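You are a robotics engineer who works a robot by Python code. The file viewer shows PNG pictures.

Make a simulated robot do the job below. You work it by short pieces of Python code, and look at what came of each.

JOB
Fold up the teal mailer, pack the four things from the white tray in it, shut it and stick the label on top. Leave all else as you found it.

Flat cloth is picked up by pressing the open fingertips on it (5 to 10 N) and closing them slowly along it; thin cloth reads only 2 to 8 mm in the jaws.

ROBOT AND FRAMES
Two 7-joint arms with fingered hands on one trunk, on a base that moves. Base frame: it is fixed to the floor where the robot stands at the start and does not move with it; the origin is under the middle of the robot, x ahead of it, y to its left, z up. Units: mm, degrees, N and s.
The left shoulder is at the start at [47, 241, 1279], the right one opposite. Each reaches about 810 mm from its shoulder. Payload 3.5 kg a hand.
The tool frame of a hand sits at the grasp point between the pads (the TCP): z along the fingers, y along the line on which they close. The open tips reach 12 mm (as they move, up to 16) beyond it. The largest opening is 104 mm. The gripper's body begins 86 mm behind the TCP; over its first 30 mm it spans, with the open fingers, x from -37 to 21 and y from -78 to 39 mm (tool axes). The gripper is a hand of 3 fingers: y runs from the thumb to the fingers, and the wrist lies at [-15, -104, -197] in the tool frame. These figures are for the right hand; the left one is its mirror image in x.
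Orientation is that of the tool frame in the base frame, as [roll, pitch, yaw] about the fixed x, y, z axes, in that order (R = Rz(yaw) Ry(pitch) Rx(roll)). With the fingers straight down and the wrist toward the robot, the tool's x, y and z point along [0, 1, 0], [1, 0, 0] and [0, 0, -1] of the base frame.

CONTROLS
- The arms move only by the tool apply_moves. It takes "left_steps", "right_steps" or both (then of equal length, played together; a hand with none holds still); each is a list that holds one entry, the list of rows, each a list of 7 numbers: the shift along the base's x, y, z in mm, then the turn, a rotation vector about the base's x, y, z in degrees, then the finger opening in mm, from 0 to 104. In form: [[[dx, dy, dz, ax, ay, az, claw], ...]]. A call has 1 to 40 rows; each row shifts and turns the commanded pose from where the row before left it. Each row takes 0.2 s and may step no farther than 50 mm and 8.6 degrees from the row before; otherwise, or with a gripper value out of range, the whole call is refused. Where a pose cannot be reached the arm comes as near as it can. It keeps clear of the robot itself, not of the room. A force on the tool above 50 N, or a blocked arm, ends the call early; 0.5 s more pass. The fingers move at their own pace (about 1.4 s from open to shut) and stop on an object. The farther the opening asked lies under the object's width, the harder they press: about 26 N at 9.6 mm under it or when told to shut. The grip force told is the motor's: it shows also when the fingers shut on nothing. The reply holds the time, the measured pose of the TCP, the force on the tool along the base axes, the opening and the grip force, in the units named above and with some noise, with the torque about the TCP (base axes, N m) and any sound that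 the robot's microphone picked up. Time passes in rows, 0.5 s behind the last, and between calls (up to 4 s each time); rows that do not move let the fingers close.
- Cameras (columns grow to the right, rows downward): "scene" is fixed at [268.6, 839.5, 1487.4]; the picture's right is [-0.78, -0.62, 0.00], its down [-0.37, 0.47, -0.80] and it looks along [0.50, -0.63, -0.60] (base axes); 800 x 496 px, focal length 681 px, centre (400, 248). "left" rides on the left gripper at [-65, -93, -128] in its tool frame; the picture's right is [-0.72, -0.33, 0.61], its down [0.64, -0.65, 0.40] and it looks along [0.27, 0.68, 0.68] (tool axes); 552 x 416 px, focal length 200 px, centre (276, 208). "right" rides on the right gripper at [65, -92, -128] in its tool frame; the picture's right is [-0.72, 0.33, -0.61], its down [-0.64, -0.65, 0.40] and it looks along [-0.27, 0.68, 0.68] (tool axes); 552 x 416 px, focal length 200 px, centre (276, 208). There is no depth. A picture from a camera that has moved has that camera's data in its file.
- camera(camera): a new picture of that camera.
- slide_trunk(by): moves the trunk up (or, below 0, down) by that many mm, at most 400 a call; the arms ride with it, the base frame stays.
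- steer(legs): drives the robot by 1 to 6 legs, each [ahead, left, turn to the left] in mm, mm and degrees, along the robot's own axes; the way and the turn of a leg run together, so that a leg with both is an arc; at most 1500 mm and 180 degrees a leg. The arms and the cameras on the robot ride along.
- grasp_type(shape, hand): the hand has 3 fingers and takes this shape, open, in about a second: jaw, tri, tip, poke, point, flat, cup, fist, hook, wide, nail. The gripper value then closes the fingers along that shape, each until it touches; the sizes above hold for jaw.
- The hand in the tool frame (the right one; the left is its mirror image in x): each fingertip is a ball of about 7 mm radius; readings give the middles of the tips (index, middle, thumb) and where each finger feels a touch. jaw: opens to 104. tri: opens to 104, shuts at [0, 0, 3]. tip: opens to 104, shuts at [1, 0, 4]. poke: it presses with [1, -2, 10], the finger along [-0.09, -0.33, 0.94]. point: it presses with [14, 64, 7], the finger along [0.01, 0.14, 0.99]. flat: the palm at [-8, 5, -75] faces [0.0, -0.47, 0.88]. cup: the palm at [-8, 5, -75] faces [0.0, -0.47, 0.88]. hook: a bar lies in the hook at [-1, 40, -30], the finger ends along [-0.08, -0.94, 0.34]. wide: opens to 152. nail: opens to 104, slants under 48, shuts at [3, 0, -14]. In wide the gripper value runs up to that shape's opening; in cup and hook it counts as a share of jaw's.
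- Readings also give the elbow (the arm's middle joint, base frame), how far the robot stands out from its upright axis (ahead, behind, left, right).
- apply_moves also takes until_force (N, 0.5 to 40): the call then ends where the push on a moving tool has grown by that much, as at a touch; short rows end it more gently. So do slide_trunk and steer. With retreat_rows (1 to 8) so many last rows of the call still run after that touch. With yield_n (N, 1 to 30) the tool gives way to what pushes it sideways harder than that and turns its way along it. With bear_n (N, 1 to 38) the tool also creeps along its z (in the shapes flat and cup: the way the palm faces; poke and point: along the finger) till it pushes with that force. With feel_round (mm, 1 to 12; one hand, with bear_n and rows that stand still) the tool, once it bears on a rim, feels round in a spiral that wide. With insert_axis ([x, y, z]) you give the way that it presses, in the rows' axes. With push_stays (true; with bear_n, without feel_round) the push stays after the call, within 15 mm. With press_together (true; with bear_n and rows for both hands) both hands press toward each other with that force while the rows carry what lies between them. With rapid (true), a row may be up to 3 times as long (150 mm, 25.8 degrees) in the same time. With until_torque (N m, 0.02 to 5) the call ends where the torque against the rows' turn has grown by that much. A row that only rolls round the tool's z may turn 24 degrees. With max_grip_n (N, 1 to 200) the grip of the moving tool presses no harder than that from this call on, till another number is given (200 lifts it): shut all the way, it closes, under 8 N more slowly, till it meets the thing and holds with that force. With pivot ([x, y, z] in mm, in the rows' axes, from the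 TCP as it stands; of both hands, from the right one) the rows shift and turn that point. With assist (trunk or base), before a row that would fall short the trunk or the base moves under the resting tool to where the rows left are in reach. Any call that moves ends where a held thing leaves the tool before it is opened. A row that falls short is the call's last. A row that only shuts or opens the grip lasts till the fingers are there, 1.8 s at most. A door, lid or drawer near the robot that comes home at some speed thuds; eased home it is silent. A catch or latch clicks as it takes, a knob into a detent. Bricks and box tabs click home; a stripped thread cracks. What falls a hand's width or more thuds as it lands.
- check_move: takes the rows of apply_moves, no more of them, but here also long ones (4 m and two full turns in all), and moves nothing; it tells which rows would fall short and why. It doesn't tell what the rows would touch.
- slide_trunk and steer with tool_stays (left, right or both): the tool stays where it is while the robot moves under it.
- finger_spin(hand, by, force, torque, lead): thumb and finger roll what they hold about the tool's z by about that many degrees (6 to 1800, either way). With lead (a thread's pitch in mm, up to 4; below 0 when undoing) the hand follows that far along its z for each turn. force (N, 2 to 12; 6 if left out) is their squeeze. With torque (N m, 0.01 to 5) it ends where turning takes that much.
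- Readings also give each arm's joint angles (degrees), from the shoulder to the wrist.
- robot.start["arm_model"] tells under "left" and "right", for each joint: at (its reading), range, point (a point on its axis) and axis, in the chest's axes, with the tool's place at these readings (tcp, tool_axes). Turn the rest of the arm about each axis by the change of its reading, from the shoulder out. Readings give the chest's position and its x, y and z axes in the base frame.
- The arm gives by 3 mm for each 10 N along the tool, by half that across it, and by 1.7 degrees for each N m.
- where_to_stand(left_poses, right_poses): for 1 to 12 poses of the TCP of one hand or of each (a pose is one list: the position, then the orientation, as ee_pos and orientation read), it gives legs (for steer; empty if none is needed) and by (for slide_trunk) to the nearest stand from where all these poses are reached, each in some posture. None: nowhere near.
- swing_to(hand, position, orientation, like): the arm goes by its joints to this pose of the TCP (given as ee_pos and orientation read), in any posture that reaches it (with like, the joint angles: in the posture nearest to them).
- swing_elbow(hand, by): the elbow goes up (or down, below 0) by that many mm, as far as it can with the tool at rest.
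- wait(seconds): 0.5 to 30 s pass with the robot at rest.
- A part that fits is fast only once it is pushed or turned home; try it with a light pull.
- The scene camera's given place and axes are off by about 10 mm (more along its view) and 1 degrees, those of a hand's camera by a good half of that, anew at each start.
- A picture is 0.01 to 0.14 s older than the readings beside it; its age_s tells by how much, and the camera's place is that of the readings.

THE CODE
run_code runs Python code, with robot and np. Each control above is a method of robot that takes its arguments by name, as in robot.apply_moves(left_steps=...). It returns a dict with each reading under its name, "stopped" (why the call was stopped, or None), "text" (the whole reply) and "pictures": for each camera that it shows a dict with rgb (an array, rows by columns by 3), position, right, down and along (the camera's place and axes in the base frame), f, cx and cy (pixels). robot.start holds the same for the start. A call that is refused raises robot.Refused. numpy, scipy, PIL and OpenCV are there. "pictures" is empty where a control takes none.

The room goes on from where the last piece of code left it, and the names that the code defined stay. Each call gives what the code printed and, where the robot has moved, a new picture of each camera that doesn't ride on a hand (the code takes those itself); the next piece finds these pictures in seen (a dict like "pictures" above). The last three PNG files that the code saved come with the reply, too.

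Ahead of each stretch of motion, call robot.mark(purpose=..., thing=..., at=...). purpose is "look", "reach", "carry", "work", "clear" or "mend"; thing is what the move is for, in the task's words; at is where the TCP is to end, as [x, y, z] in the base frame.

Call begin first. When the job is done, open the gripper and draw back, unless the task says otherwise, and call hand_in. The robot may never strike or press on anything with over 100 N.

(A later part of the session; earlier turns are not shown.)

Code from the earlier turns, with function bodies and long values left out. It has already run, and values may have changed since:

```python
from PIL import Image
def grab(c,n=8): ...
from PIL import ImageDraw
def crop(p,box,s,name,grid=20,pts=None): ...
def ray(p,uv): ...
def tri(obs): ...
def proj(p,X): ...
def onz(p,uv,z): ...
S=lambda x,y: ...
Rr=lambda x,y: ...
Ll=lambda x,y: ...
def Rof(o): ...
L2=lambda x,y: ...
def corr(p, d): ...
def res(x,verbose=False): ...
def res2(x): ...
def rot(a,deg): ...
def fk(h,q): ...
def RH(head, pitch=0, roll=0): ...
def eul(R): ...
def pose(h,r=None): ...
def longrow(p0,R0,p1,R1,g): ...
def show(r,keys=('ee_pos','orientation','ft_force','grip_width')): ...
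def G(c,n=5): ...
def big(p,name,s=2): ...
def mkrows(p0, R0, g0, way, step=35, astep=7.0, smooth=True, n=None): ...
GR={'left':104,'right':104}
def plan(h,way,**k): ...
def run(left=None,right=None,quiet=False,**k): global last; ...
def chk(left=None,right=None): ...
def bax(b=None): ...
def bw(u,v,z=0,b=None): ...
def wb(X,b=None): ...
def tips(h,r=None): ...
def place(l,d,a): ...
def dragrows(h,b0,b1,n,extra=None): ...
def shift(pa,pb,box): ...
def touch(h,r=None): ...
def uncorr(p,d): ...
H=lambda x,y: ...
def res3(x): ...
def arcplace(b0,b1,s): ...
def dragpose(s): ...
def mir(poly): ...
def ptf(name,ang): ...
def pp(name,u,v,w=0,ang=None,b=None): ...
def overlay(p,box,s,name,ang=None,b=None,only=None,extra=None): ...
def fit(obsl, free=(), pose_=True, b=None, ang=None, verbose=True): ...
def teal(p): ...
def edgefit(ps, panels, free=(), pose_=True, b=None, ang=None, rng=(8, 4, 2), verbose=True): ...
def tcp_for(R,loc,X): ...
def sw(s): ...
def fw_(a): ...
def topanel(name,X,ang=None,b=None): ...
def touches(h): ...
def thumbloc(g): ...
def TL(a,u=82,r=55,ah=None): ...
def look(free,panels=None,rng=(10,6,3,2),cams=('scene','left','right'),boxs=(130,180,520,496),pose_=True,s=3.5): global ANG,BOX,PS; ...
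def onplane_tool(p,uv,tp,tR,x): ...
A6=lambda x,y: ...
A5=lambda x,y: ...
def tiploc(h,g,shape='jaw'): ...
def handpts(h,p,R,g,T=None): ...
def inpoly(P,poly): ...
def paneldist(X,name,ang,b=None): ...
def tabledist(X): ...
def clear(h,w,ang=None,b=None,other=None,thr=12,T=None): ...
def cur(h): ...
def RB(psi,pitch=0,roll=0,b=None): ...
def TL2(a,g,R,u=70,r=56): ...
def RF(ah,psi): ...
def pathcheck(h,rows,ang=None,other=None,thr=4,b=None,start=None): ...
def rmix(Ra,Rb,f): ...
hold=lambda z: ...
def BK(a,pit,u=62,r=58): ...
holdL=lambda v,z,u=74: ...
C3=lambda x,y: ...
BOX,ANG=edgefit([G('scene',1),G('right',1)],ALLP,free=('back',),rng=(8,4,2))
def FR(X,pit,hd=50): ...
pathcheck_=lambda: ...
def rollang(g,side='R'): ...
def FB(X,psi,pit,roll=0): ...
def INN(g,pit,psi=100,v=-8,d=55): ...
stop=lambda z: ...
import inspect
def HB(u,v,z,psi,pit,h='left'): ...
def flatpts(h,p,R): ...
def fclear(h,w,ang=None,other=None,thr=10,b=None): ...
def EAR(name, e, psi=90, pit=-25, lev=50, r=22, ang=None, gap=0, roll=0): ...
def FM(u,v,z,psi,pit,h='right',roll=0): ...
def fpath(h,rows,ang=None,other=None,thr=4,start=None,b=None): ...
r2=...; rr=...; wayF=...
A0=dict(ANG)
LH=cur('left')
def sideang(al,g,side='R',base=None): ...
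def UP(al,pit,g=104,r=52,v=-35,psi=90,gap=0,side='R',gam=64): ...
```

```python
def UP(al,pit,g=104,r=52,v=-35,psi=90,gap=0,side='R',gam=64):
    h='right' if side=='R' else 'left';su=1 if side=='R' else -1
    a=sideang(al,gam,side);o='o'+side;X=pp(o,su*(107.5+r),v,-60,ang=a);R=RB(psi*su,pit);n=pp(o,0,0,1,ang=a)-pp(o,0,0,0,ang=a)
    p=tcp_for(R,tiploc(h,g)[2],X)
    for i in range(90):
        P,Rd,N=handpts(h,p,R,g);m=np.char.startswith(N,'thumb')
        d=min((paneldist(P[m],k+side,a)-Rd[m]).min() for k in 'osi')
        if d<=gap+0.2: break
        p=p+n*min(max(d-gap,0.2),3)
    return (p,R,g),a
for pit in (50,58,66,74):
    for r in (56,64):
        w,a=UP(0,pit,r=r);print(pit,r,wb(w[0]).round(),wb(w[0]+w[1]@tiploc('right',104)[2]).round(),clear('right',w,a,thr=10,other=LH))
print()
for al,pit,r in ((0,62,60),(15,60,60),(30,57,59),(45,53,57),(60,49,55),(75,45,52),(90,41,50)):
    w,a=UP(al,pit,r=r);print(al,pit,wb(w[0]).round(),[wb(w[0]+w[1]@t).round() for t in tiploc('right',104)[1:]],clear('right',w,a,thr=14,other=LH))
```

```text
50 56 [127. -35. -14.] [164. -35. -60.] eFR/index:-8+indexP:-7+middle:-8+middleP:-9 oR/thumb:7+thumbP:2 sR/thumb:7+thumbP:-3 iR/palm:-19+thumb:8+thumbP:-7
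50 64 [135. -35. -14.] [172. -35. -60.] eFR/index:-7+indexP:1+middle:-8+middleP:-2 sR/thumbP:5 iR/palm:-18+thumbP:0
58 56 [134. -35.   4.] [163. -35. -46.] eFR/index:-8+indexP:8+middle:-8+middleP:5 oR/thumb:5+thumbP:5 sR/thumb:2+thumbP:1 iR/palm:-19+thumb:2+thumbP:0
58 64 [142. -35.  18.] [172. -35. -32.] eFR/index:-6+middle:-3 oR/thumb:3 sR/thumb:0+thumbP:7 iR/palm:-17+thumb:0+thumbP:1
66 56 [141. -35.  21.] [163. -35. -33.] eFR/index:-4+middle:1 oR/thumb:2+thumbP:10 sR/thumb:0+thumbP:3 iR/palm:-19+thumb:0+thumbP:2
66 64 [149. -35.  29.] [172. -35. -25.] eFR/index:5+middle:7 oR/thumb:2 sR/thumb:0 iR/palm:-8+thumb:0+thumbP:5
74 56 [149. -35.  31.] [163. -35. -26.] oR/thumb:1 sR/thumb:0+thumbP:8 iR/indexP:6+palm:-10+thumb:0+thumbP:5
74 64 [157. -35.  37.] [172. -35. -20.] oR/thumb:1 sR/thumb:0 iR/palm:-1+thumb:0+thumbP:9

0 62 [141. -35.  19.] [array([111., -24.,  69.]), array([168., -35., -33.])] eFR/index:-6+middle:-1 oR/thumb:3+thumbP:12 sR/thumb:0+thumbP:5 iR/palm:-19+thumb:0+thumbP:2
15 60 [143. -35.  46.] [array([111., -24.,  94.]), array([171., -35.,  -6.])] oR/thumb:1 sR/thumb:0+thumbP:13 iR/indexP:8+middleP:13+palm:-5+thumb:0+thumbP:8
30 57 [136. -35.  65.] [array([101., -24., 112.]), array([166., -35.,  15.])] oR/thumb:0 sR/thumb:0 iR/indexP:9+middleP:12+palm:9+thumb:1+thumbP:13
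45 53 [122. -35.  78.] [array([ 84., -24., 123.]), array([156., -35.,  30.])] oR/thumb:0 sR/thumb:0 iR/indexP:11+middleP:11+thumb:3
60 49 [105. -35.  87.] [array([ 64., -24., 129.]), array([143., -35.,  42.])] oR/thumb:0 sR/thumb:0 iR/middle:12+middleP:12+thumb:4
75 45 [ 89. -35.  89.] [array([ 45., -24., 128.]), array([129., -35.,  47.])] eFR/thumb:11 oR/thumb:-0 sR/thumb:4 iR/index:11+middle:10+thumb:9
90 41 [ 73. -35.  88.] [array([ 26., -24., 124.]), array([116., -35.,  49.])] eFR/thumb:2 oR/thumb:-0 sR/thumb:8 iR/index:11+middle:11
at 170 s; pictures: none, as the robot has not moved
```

```python
def ROLL(gam,zt,d=52,v=-30,psi=90,side='R',al=90):
    h='right' if side=='R' else 'left';su=1 if side=='R' else -1
    a=sideang(al,gam,side);T=pp('o'+side,su*(107.5+zt),v,-9.5,ang=a);F=pp('i'+side,su*(188+d),v,-9.5,ang=a)
    t,f=wb(T),wb(F);du=su*(t[0]-f[0]);dz=f[2]-t[2];g=np.hypot(du,dz)-13;pit=np.degrees(np.arctan2(dz,du))-np.degrees(1.5/(g+13))*-1
    R=RB(psi*su,pit);return (tcp_for(R,tiploc(h,g)[2],T),R,float(g)),a,pit
wayA=[]
for al,pit,r in ((0,77,66),(15,72,63),(30,66,60),(45,59,57),(60,53,55),(75,47,53),(90,42,52)):
    w,a=UP(al,pit,r=r,v=-32);wayA.append(w);print(al,pit,wb(w[0]).round(),[wb(w[0]+w[1]@t).round() for t in tiploc('right',104)[1:]],clear('right',w,a,thr=12,other=LH))
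wayR=[]
for gam,zt in ((64,52),(80,52),(100,50),(120,45),(140,38),(155,33),(168,30)):
    w,a,pit=ROLL(gam,zt,v=-32);wayR.append(w);print(gam,round(pit),round(w[2]),wb(w[0]).round(),[wb(w[0]+w[1]@t).round() for t in tiploc('right',w[2])[1:]],clear('right',w,a,thr=8,other=LH))
def JT(u,v,z,psi,pit,g=104,h='right'):
    su=1 if h=='right' else -1;R=RB(psi*su,pit);return (tcp_for(R,tiploc(h,g)[2],bw(su*u,v,z)),R,g)
out=[FM(96,-14,27,112,-25),FM(125,-15,32,108,-22),FM(150,-22,64,103,-12),FM(185,-28,108,98,8),FM(215,-30,140,94,30)]
r1=plan('right',out,step=28);print(len(r1));fpath('right',r1,thr=8,other=LH)
p,R=out[-1][:2];print(wb(p),clear('right',(p,R,104),thr=40),fclear('right',(p,R,104),thr=40))
inn=[JT(292,-32,8,92,52),JT(250,-32,-24,90,71),JT(205,-32,-27,90,77),JT(176,-32,-24,90,77)]
r2=mkrows(p,R,104,inn,step=30);print(len(r2));pathcheck('right',r2,thr=10,start=(p,R),other=LH)
r3=mkrows(*inn[-1],wayA,step=16);print(len(r3))
r4=mkrows(*wayA[-1],wayR,step=8,astep=5);print(len(r4))
t=chk(right=r1+r2+r3[:40-len(r1+r2)])
```

```text
0 77 [162. -32.  41.] [array([145., -21.,  97.]), array([174., -32., -17.])] oR/thumb:1 sR/thumb:0 iR/palm:5+thumb:0
15 72 [155. -32.  58.] [array([134., -21., 112.]), array([172., -32.,   2.])] oR/thumb:0 sR/thumb:0 iR/thumb:1
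30 66 [143. -32.  72.] [array([116., -21., 124.]), array([166., -32.,  18.])] oR/thumb:0 sR/thumb:0 iR/thumb:2
45 59 [126. -32.  83.] [array([ 93., -21., 131.]), array([155., -32.,  32.])] oR/thumb:0 sR/thumb:0 iR/thumb:4
60 53 [108. -32.  90.] [array([ 70., -21., 134.]), array([142., -32.,  42.])] oR/thumb:0 sR/thumb:1 iR/thumb:5
75 47 [ 90. -32.  92.] [array([ 48., -21., 132.]), array([129., -32.,  48.])] eFR/thumb:11 oR/thumb:-0 sR/thumb:4 iR/index:12+middle:12+thumb:9
90 42 [ 73. -32.  91.] [array([ 27., -21., 128.]), array([116., -32.,  51.])] eFR/thumb:2 oR/thumb:-0 sR/thumb:8
64 47 67 [ 90. -32.  82.] [array([ 60., -21., 108.]), array([116., -32.,  51.])] eFR/thumb:2 oR/thumb:-0 iR/index:0+middle:-0
80 36 63 [ 86. -32.  75.] [array([ 53., -21.,  94.]), array([116., -32.,  51.])] eFR/thumb:2 oR/thumb:-0 iR/index:0+middle:-0
100 24 58 [ 84. -32.  65.] [array([ 50., -21.,  75.]), array([116., -32.,  49.])] eFR/thumb:2 oR/thumb:-0 iR/index:0+middle:-0
120 13 52 [ 85. -32.  54.] [array([ 52., -21.,  57.]), array([116., -32.,  44.])] eFR/thumb:2 oR/thumb:-0 sR/thumb:8 iR/index:0+middle:-0
140 5 41 [ 89. -32.  42.] [array([ 61., -21.,  40.]), array([116., -32.,  37.])] eFR/thumb:2 oR/thumb:-0 sR/thumb:8 iR/index:0+middle:-0
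155 0 31 [ 94. -32.  34.] [array([ 71., -21.,  30.]), array([116., -32.,  32.])] eFR/thumb:2 oR/thumb:-0 iR/index:0+middle:-0
168 -5 21 [ 99. -32.  30.] [array([ 82., -21.,  24.]), array([116., -32.,  29.])] eFR/thumb:2 oR/thumb:-0 sR/thumb:8 iR/index:0+middle:-0
11
  row 1 eFR/index:-2
  row 2 eFR/index:-2+middle:-1
  row 3 eFR/middle:1
[295.88347275 -35.67167006  73.66776051] iR/index:34+middle:32 
9
  row 9 oR/thumb:8 sR/thumb:7 iR/indexP:8+palm:4+thumb:8
8
14
right hand would fall short: row 6, 7, 8, 9, 10, 11, 12, 13, 14, 15, 16, 17 (row 6: the arm would meet the robot's body; short by 5.0 mm and 3.0 degrees; another posture of the arm reaches the last pose; with assist the robot looks for a place from which the rows are in reach)
right fingertips at the last pose, as now bent (base frame): [[731.0, 323.0, 977.0], [752.0, 309.0, 979.0], [678.0, 325.0, 966.0]]
at 170 s; pictures: scene
```

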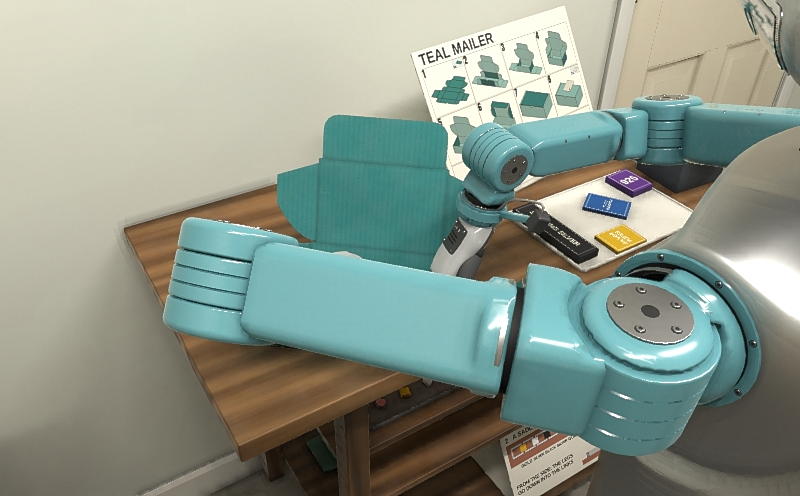

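```python
def JP(u,v,z,psi,pit,g=104,h='right'):
    su=1 if h=='right' else -1;return (bw(su*u,v,z),RB(psi*su,pit),g)
def wristof(w,h='right'):
    W=w[0]+w[1]@np.array([-15 if h=='right' else 15,-104,-197.]);return W
out=[FM(96,-14,27,114,-24),FM(122,-14,36,112,-18),FM(128,-12,85,110,-3),JP(190,8,125,108,18)]
for w in out: print(wb(w[0]).round(),wristof(w).round())
r1=plan('right',out,step=28);print(len(r1));fpath('right',r1,thr=8,other=LH)
p,R=out[-1][:2];print(wb(p),clear('right',(p,R,104),thr=30,other=LH),'|',fclear('right',(p,R,104),thr=30,other=LH))
inn=[JP(200,2,132,106,42),JP(222,-10,108,102,66),JP(212,-26,56,96,76),JP(186,-32,38,93,77),JP(165,-32,36,92,77)]
for w in inn: print(wristof(w).round(),np.linalg.norm(wristof(w)-[250,20,1147]).round())
r2=mkrows(p,R,104,inn,step=30);print(len(r2));pathcheck('right',r2,thr=10,start=(p,R),other=LH)
r3=mkrows(*inn[-1],wayA,step=16);print(len(r3))
t=chk(right=r1+r2+r3[:40-len(r1+r2)])
```

```text
[193.  17.  53.] [ 615.  163. 1079.]
[222.  14.  51.] [ 573.  132. 1074.]
[229.  13.  73.] [ 530.   88. 1079.]
[190.   8. 125.] [ 514.   64. 1084.]
8
  row 1 eFR/index:-3
  row 2 eFR/index:2+middle:-3
  row 3 eFR/middle:-3
  row 4 eFR/middle:4
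[190.   8. 125.]  | 
[ 464.   32. 1012.] 253.0
[418.  32. 896.] 302.0
[408.  71. 806.] 379.0
[421.  99. 784.] 409.0
[437. 113. 782.] 420.0
11
  row 11 oR/thumb:6 sR/thumb:6 iR/palm:5+thumb:6
8
every row is in reach
right fingertips at the last pose, as now bent (base frame): [[731.0, 323.0, 977.0], [753.0, 309.0, 979.0], [678.0, 326.0, 966.0]]
at 170 s; pictures: scene
```

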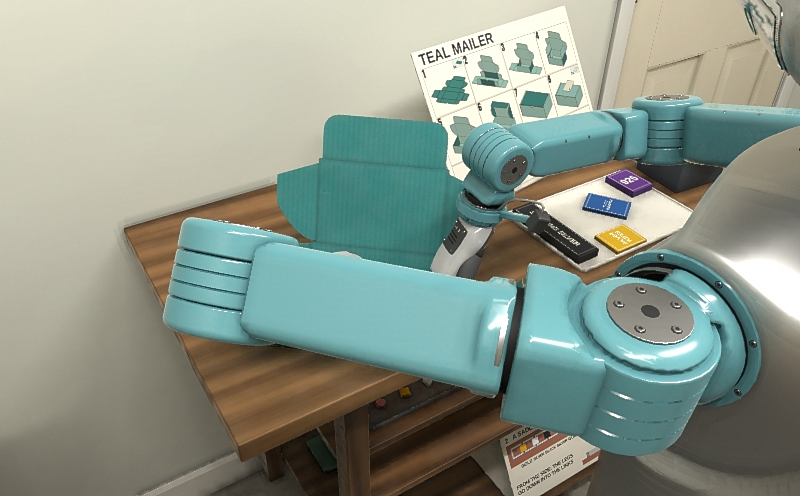

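```python
robot.mark(purpose='reach',thing='right side wall of the mailer',at=[float(x) for x in inn[-1][0]])
run(right=r1)
last=robot.grasp_type(shape='jaw',hand='right');GR['right']=104;show(last)
r2=plan('right',inn,step=30);t=chk(right=r2)
if 'short' not in t:
    run(right=r2)
    print([wb(x).round() for x in tips('right')],touch('right'),last['right_elbow'])
    look(['eBR','eFR','front','back','sR','iR'],rng=(8,5,3,2))
```

```text
t 171.9 stopped None
  left [[797.1, 294.4, 812.0], [165.1, 0.2, 6.1], [-3.3, 1.4, 21.6], 0.1]
  right [[609.9, 190.5, 929.1], [161.7, 0.2, 138.4], [0.7, 0.3, 0.2], 0.0]
   ["right joints allow a turn about the tool's z of: [60.0, -220.0]"]
t 172.8 stopped None
  left [[797.1, 294.4, 812.0], [165.1, 0.2, 6.1], [-3.0, 1.0, 21.8], 0.1]
  right [[609.8, 190.3, 928.8], [161.8, 0.1, 138.5], [-0.3, 0.2, -0.4], 98.8]
every row is in reach
right fingertips at the last pose, as now bent (base frame): [[621.0, 255.0, 892.0], [632.0, 242.0, 899.0], [599.0, 244.0, 787.0]]
t 175.5 stopped None
  left [[797.2, 294.4, 812.0], [165.1, 0.2, 6.1], [-2.9, 2.5, 21.6], 0.1]
  right [[610.7, 241.0, 837.3], [102.9, 0.2, 122.4], [-0.7, -0.7, 0.6], 103.0]
   ["right joints allow a turn about the tool's z of: [20.0, -90.0]"]
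[array([149., -40.,  89.]), array([147., -24.,  90.]), array([176., -32., -25.])] None [185.9, 16.1, 849.3]
edgefit [771.  294.6 803.3] -60.05 {'eBR': np.float64(74.0), 'eFR': np.float64(66.2), 'front': np.float64(63.8), 'back': np.float64(67.6), 'sR': np.float64(26.0), 'iR': np.float64(45.1)} n [175, 182, 115] med 0.95
at 175 s; pictures: scene, a.png, l.png, r.png
```

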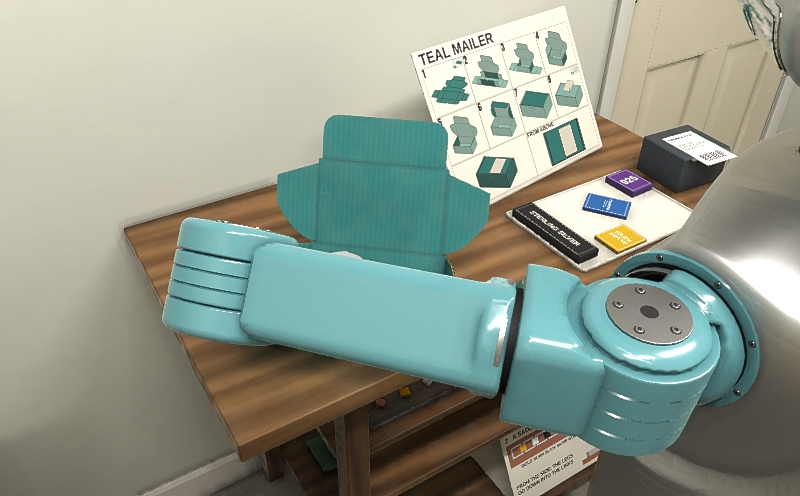

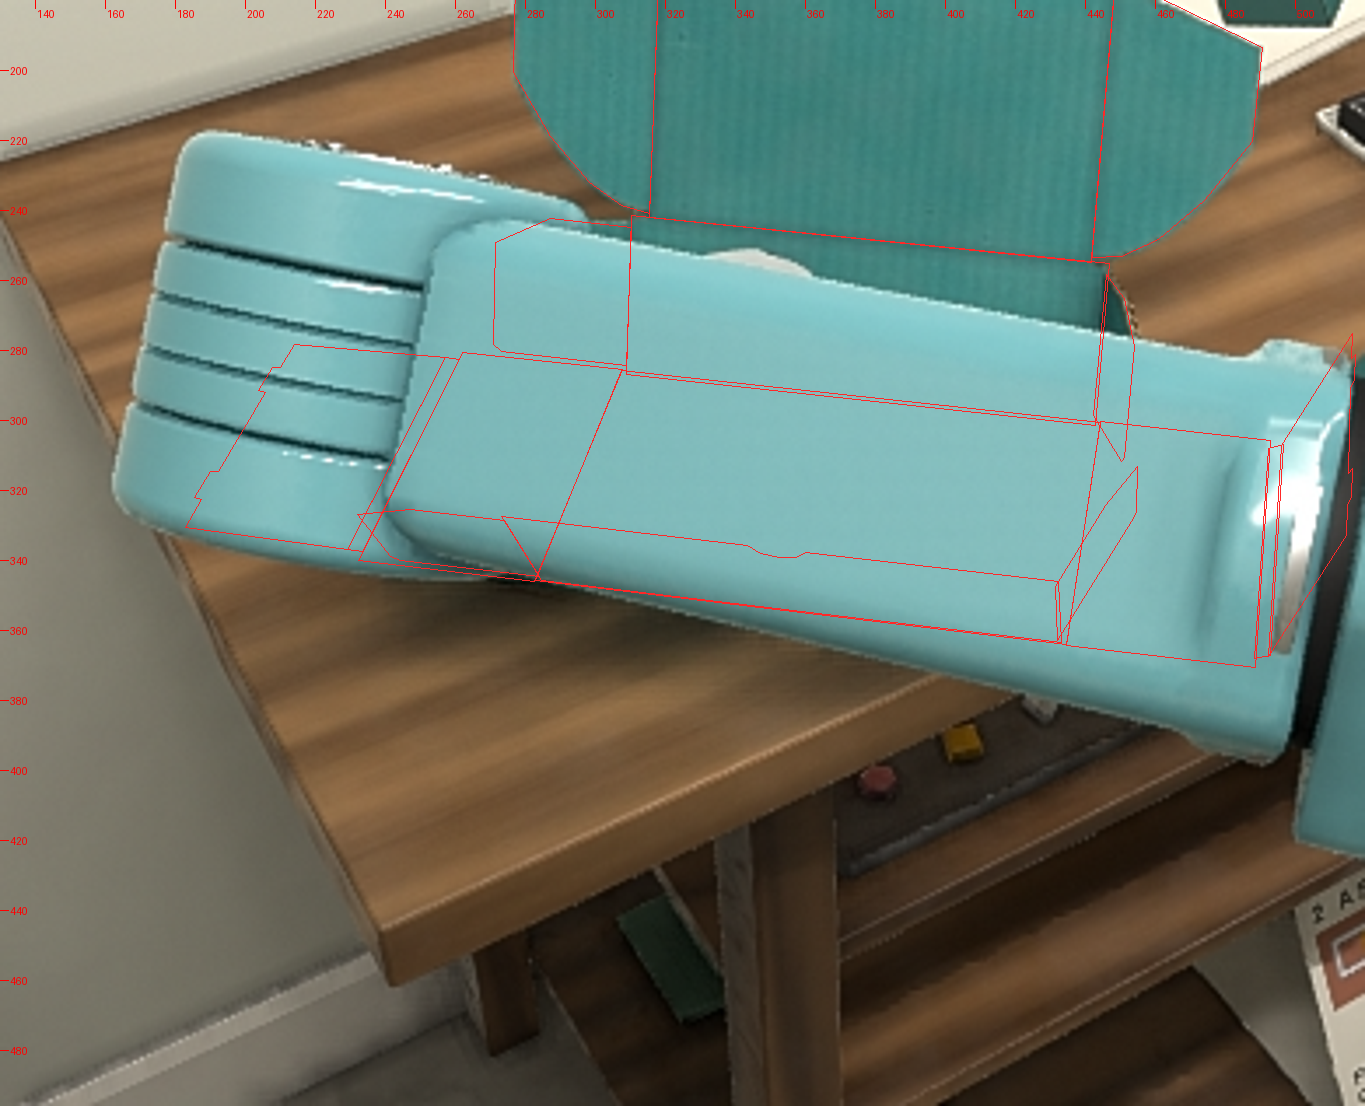

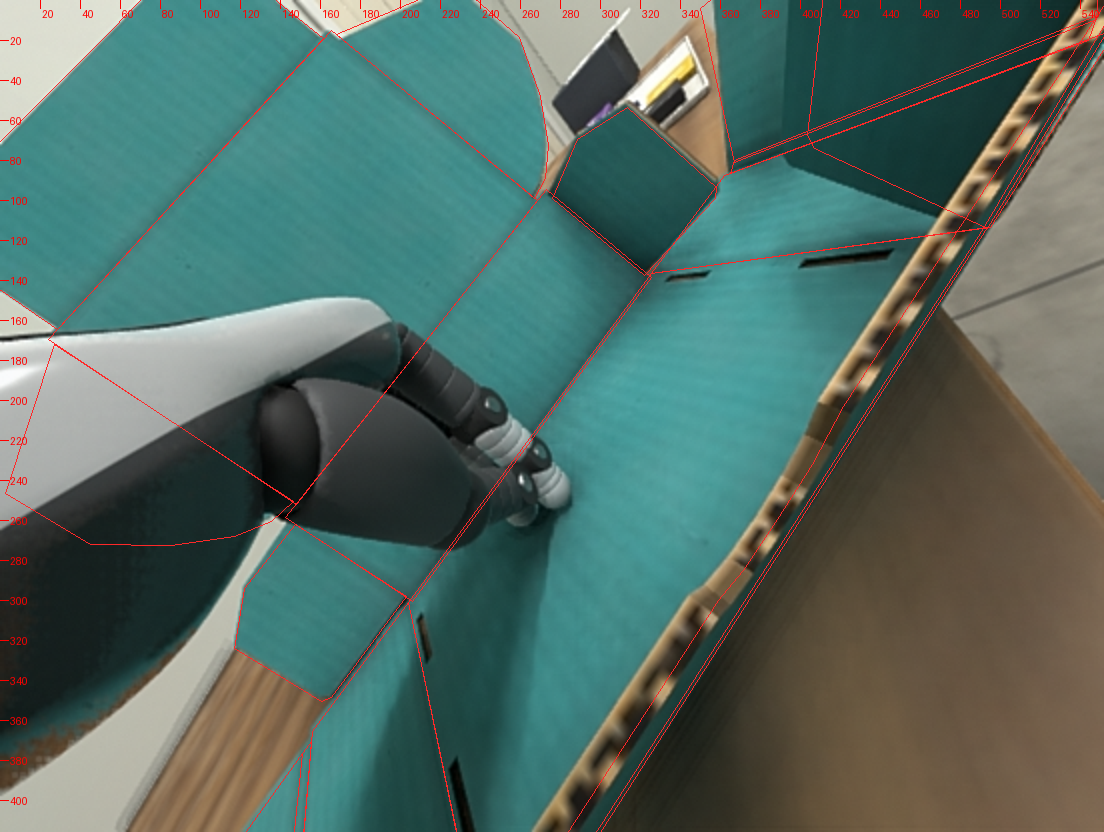

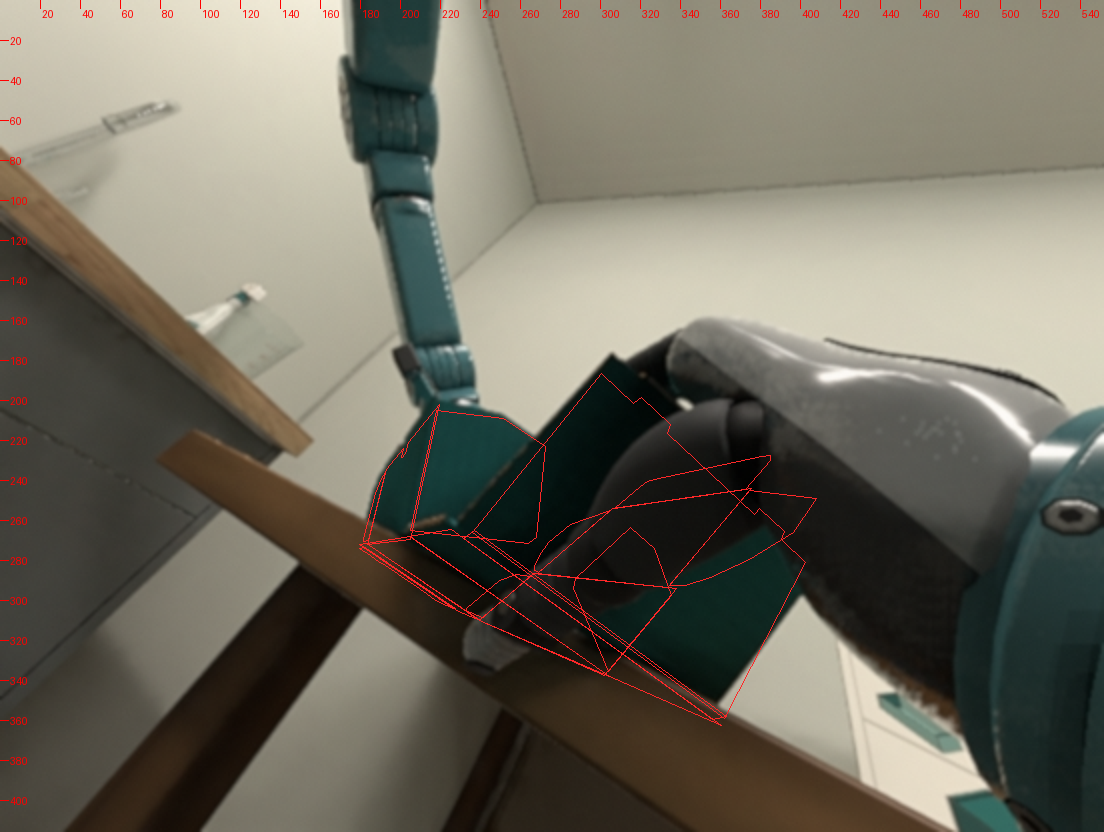

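```python
PT2=dict(PS)
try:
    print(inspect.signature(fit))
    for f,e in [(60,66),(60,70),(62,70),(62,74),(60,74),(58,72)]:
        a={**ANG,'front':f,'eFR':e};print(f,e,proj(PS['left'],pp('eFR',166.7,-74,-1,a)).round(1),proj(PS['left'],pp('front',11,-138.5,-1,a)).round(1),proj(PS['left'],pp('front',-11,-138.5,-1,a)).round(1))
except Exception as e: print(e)
print(last['text'])
Image.fromarray(PS['right']['rgb']).crop((150,150,450,400)).resize((1200,1000),Image.BICUBIC).save('r.png')
```

```text
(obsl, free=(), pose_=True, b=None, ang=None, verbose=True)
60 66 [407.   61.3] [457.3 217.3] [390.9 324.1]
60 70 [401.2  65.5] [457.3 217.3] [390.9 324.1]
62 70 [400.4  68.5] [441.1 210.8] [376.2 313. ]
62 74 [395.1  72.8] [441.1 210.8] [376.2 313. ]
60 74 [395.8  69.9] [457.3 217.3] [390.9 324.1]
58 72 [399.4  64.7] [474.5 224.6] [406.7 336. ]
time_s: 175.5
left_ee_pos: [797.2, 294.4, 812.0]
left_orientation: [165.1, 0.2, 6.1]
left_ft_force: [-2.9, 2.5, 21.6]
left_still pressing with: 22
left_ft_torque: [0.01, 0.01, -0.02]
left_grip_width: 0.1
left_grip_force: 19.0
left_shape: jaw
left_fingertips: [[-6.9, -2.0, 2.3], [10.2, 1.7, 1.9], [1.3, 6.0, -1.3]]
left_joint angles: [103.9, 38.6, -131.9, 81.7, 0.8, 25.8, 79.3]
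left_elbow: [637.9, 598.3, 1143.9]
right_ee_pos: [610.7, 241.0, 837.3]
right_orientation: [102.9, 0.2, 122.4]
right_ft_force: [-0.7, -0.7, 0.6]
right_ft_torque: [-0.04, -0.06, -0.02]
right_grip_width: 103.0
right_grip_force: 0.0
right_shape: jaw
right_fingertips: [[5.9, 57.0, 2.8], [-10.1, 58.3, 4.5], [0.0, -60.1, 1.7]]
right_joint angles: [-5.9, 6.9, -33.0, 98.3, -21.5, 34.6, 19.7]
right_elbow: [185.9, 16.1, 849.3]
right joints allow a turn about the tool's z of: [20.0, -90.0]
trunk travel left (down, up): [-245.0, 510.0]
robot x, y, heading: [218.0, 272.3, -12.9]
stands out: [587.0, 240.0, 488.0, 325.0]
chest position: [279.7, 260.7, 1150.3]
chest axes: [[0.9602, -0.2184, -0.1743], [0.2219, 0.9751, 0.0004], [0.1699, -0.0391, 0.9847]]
at 175 s; pictures: r.png
```

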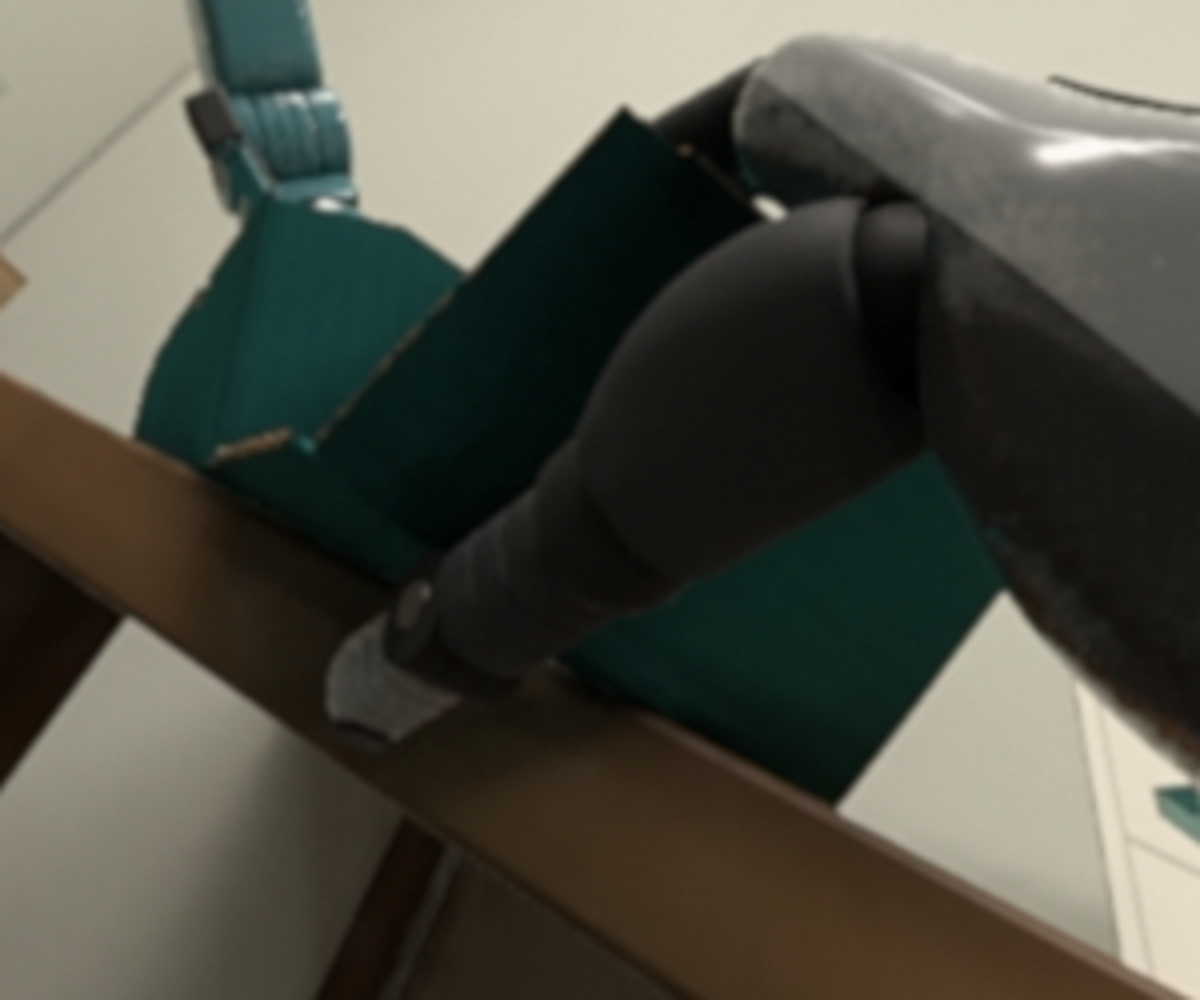

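```python
BOX={'c':np.array([770.5,295.0,803.3]),'a':-60.0};ANG.update(front=65.5,back=68,sR=33,iR=33,eBR=74,eFR=74);A0=dict(ANG);eu,ev=bax()
wayA=[]
for al,pit,r in ((0,77,66),(15,72,63),(30,66,60),(45,59,57),(60,53,55),(75,47,53),(89,43,52)):
    w,a=UP(al,pit,r=r,v=-31);wayA.append(w)
r3=plan('right',wayA,step=13);print(len(r3));t=chk(right=r3)
if 'short' not in t:
    robot.mark(purpose='work',thing='right side wall of the mailer',at=[float(x) for x in wayA[-1][0]])
    run(right=r3)
    print([wb(x).round() for x in tips('right')],touch('right'),last['right_elbow'])
    ANG=sideang(88,66)
    look(['oR','eBR','eFR','front','back','iR'],rng=(8,5,3,2))
```

```text
10
every row is in reach
right fingertips at the last pose, as now bent (base frame): [[725.0, 312.0, 933.0], [735.0, 298.0, 933.0], [653.0, 264.0, 854.0]]
t 177.8 stopped None
  left [[797.3, 294.4, 812.0], [165.1, 0.2, 6.1], [-3.1, 2.1, 21.4], 0.1]
  right [[689.6, 284.7, 895.1], [137.3, 0.1, 119.7], [-2.9, -1.3, -0.4], 97.8]
   ["right joints allow a turn about the tool's z of: [20.0, -330.0]"]
[array([ 31., -37., 128.]), array([ 29., -21., 128.]), array([118., -32.,  51.])] [None, None, [0.2, -55.6, 4.4]] [335.4, -16.8, 858.1]
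edgefit [770.8 294.6 803.3] -60.01 {'oR': np.float64(86.3), 'eBR': np.float64(94.7), 'eFR': np.float64(106.0), 'front': np.float64(63.9), 'back': np.float64(66.8), 'iR': np.float64(42.5)} n [172, 140, 171] med 0.85
at 178 s; pictures: scene, a.png, l.png, r.png
```

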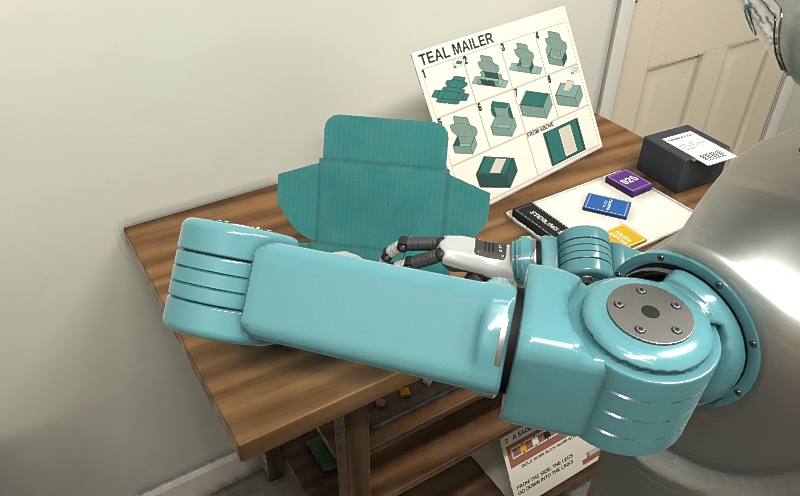

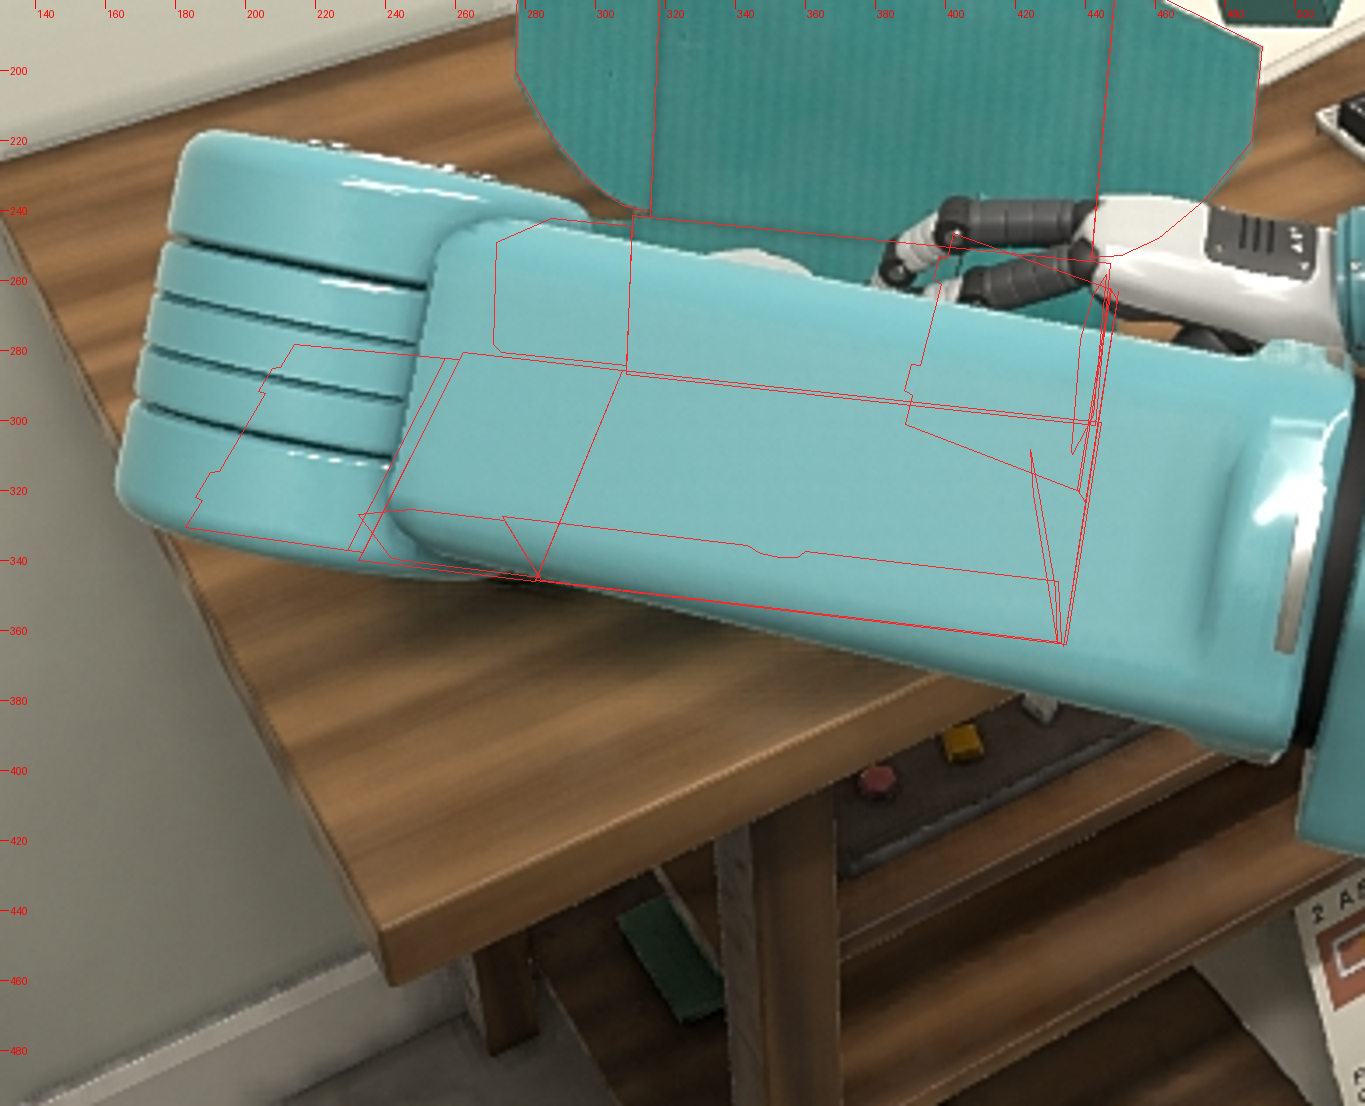

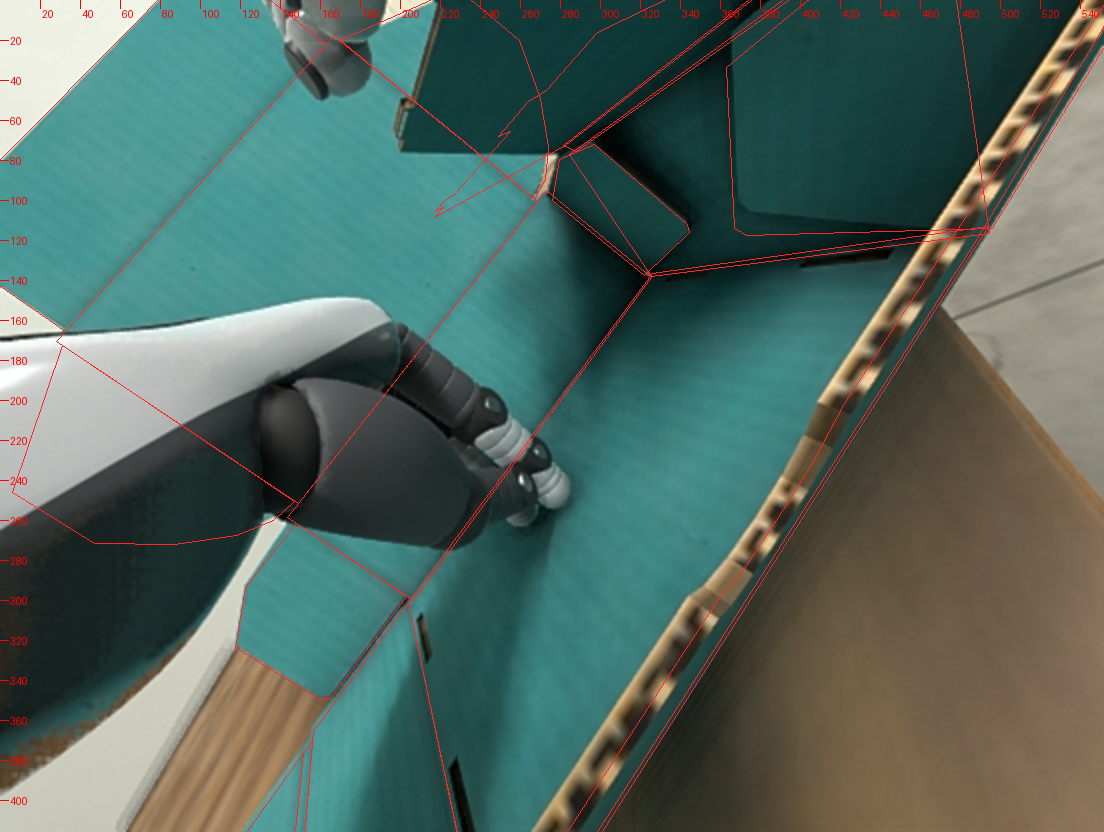

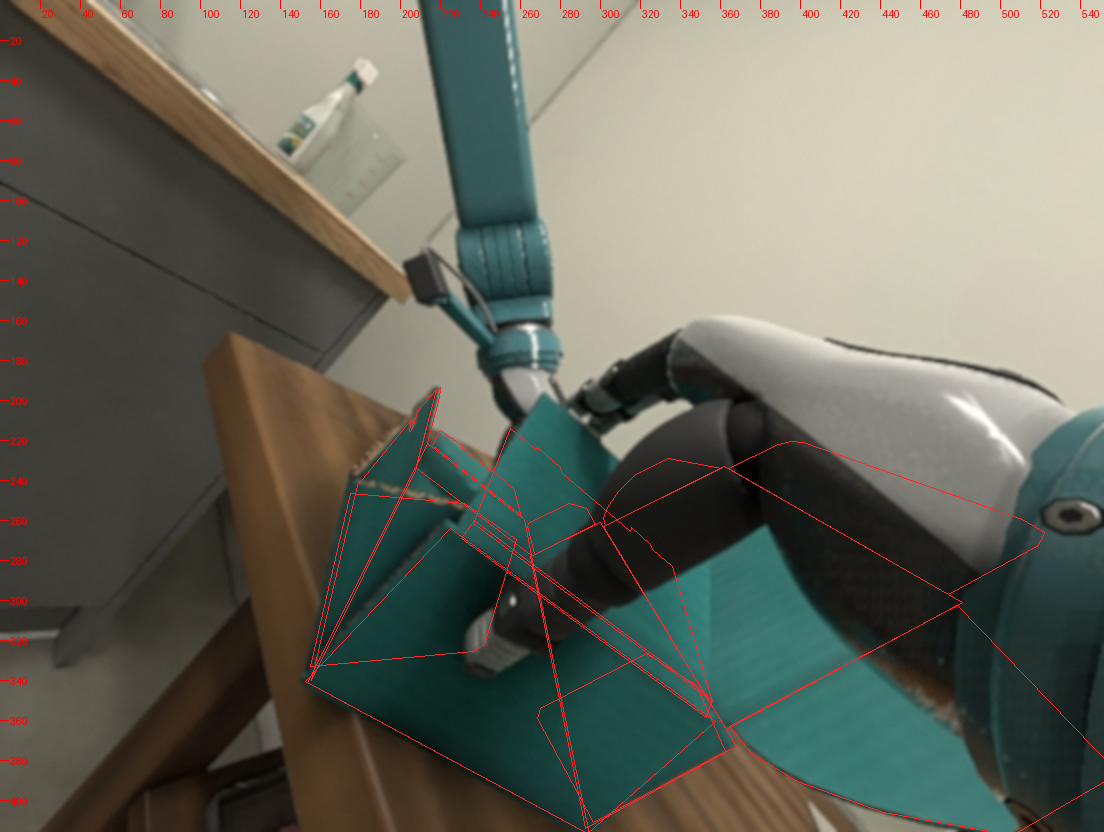

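```python
def enh(p,box,s,name,gam=0.55):
    a=np.array(Image.fromarray(p['rgb']).crop(box).resize((int((box[2]-box[0])*s),int((box[3]-box[1])*s)),Image.BICUBIC))/255.
    im=Image.fromarray((np.clip(a**gam*1.15,0,1)*255).astype('uint8'));d=ImageDraw.Draw(im);g=20
    for x in range((box[0]//g+1)*g,box[2],g): d.line([((x-box[0])*s,0),((x-box[0])*s,8)],fill='red'); d.text(((x-box[0])*s+2,8),str(x),fill='red')
    for y in range((box[1]//g+1)*g,box[3],g): d.line([(0,(y-box[1])*s),(8,(y-box[1])*s)],fill='red'); d.text((10,(y-box[1])*s-5),str(y),fill='red')
    im.save(name)
PL=G('left',8);PR=G('right',8)
enh(PL,(180,0,500,170),4.5,'l.png');enh(PR,(140,170,380,416),4.5,'r.png')
```

```text
at 178 s; pictures: l.png, r.png
```

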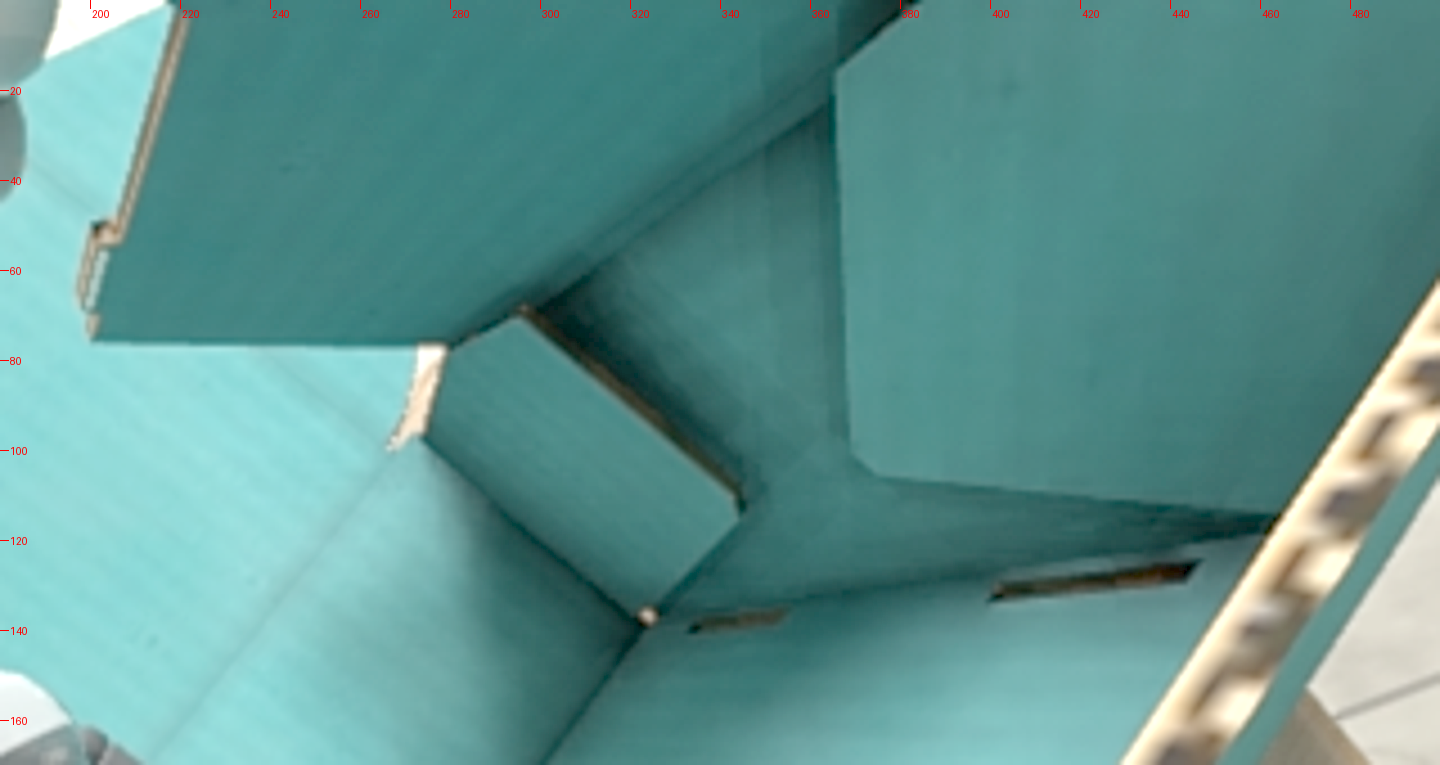

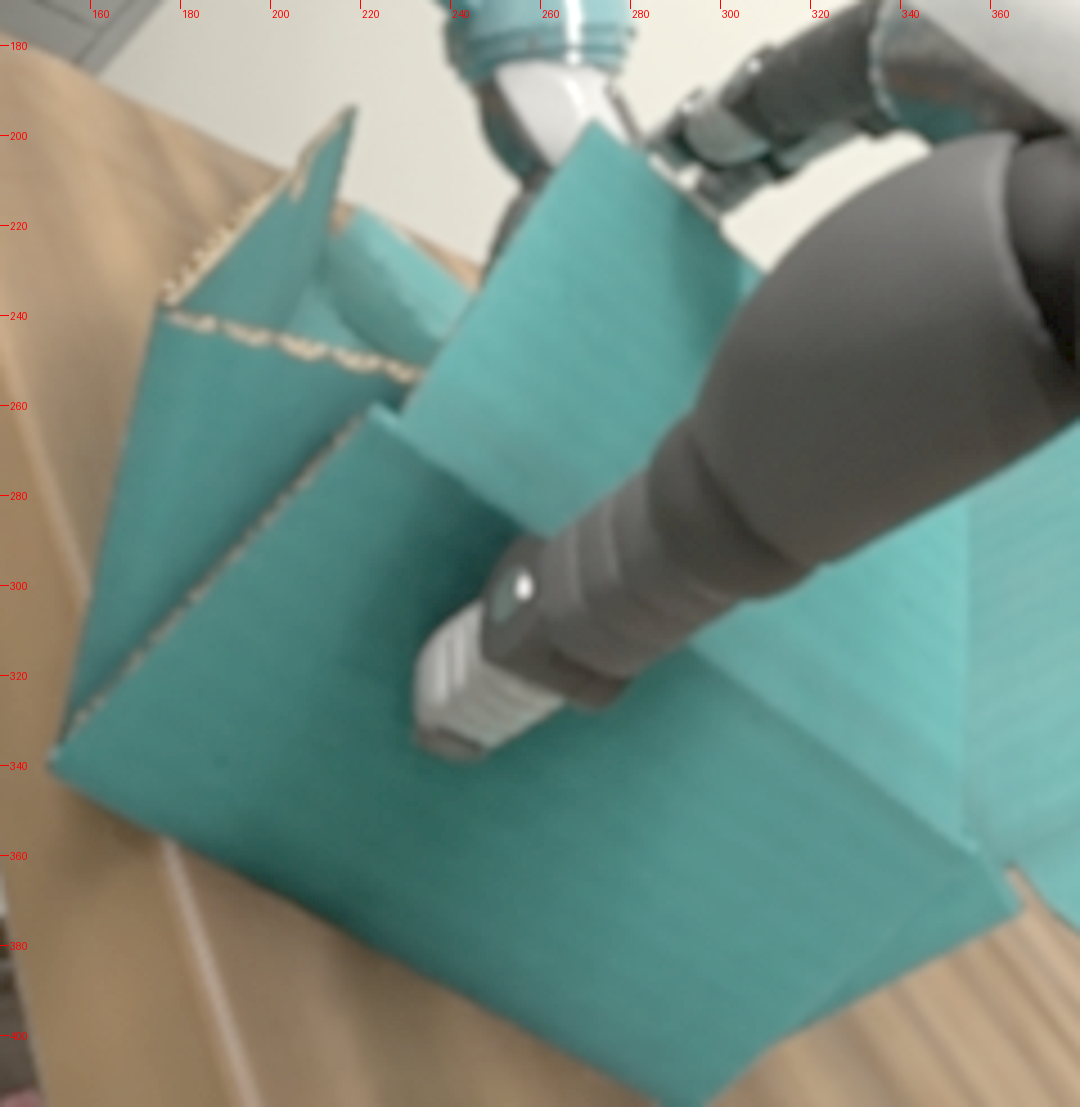

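```python
obs=[(PL,'iR',(258,60.7),(201,75.5)),(PL,'eBR',(166.7,121.5),(296,70)),(PL,'eBR',(166.7,74),(344,112)),(PL,'eFR',(166.7,-121.5),(365.5,16)),(PL,'eFR',(166.7,-74),(369,101)),(PL,'eFR',(163,-71),(374.5,105.5)),
 (PR,'iR',(258,-60.7),(272,196.5)),(PR,'oR',(181.3,-67.5),(223,260)),(PR,'front',(105.3,-138.5),(176,235)),(PR,'oR',(107.5,-67.5),(152,338)),(PL,'back',(105.3,140),(268,98)),(PL,'base',(107.5,67),(324,137.5)),(PL,'front',(11,-138.5),(412,201)),(PL,'front',(-11,-138.5),(347,298))]
b2,a2=fit(obs,free=['oR','sR','iR','eBR','eFR','front','back'])
b2,a2=fit(obs,free=['oR','sR','eBR','eFR','front','back'],ang={**ANG,'iR':0})
for k,uv in (('eFR',(142,-134.8)),('eFR',(166.7,-121.5)),('eBR',(142,134.8)),('eBR',(166.7,121.5)),('sR',(181.3,0)),('sR',(188,0)),('iR',(258,0))): print(k,uv,wb(pp(k,*uv,0,a2,b2),b2).round(1))
```

```text
fit [771.7 294.3 803.3] -60.3 {'oR': np.float64(89.2), 'sR': np.float64(11.6), 'iR': np.float64(40.5), 'eBR': np.float64(93.3), 'eFR': np.float64(95.0), 'front': np.float64(64.5), 'back': np.float64(65.6)} res [-0.6 -0.1  0.3  1.3 -0.9 -1.8  3.7  3.6  3.3  1.3  3.5  0.9  0.9  1.8  3.3  0.6  4.8  7.3  1.5  1.6  4.9 -1.9  1.8 -0.6 -0.6  3.2  2.1  0.4]
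fit [771.6 294.3 803.3] -60.4 {'oR': np.float64(88.2), 'sR': np.float64(50.7), 'eBR': np.float64(93.4), 'eFR': np.float64(95.1), 'front': np.float64(64.5), 'back': np.float64(65.6)} res [-1.1  0.1  0.3  1.3 -0.9 -1.9  3.8  3.6  3.4  1.4  3.6  1.   0.9  1.5  3.   1.5  4.7  7.2  1.4  1.5  5.  -2.   1.9 -0.7 -0.6  3.3  2.   0.4]
eFR (142, -134.8) [100.8 -63.3  75.6]
eFR (166.7, -121.5) [ 98.6 -35.4  74.2]
eBR (142, 134.8) [101.9  61.7  75.6]
eBR (166.7, 121.5) [100.4  33.8  73.7]
sR (181.3, 0) [109.   -0.   71.6]
sR (188, 0) [104.   0.  76.]
iR (258, 0) [ 51.3   0.  122. ]
at 178 s; pictures: none, as the robot has not moved
```

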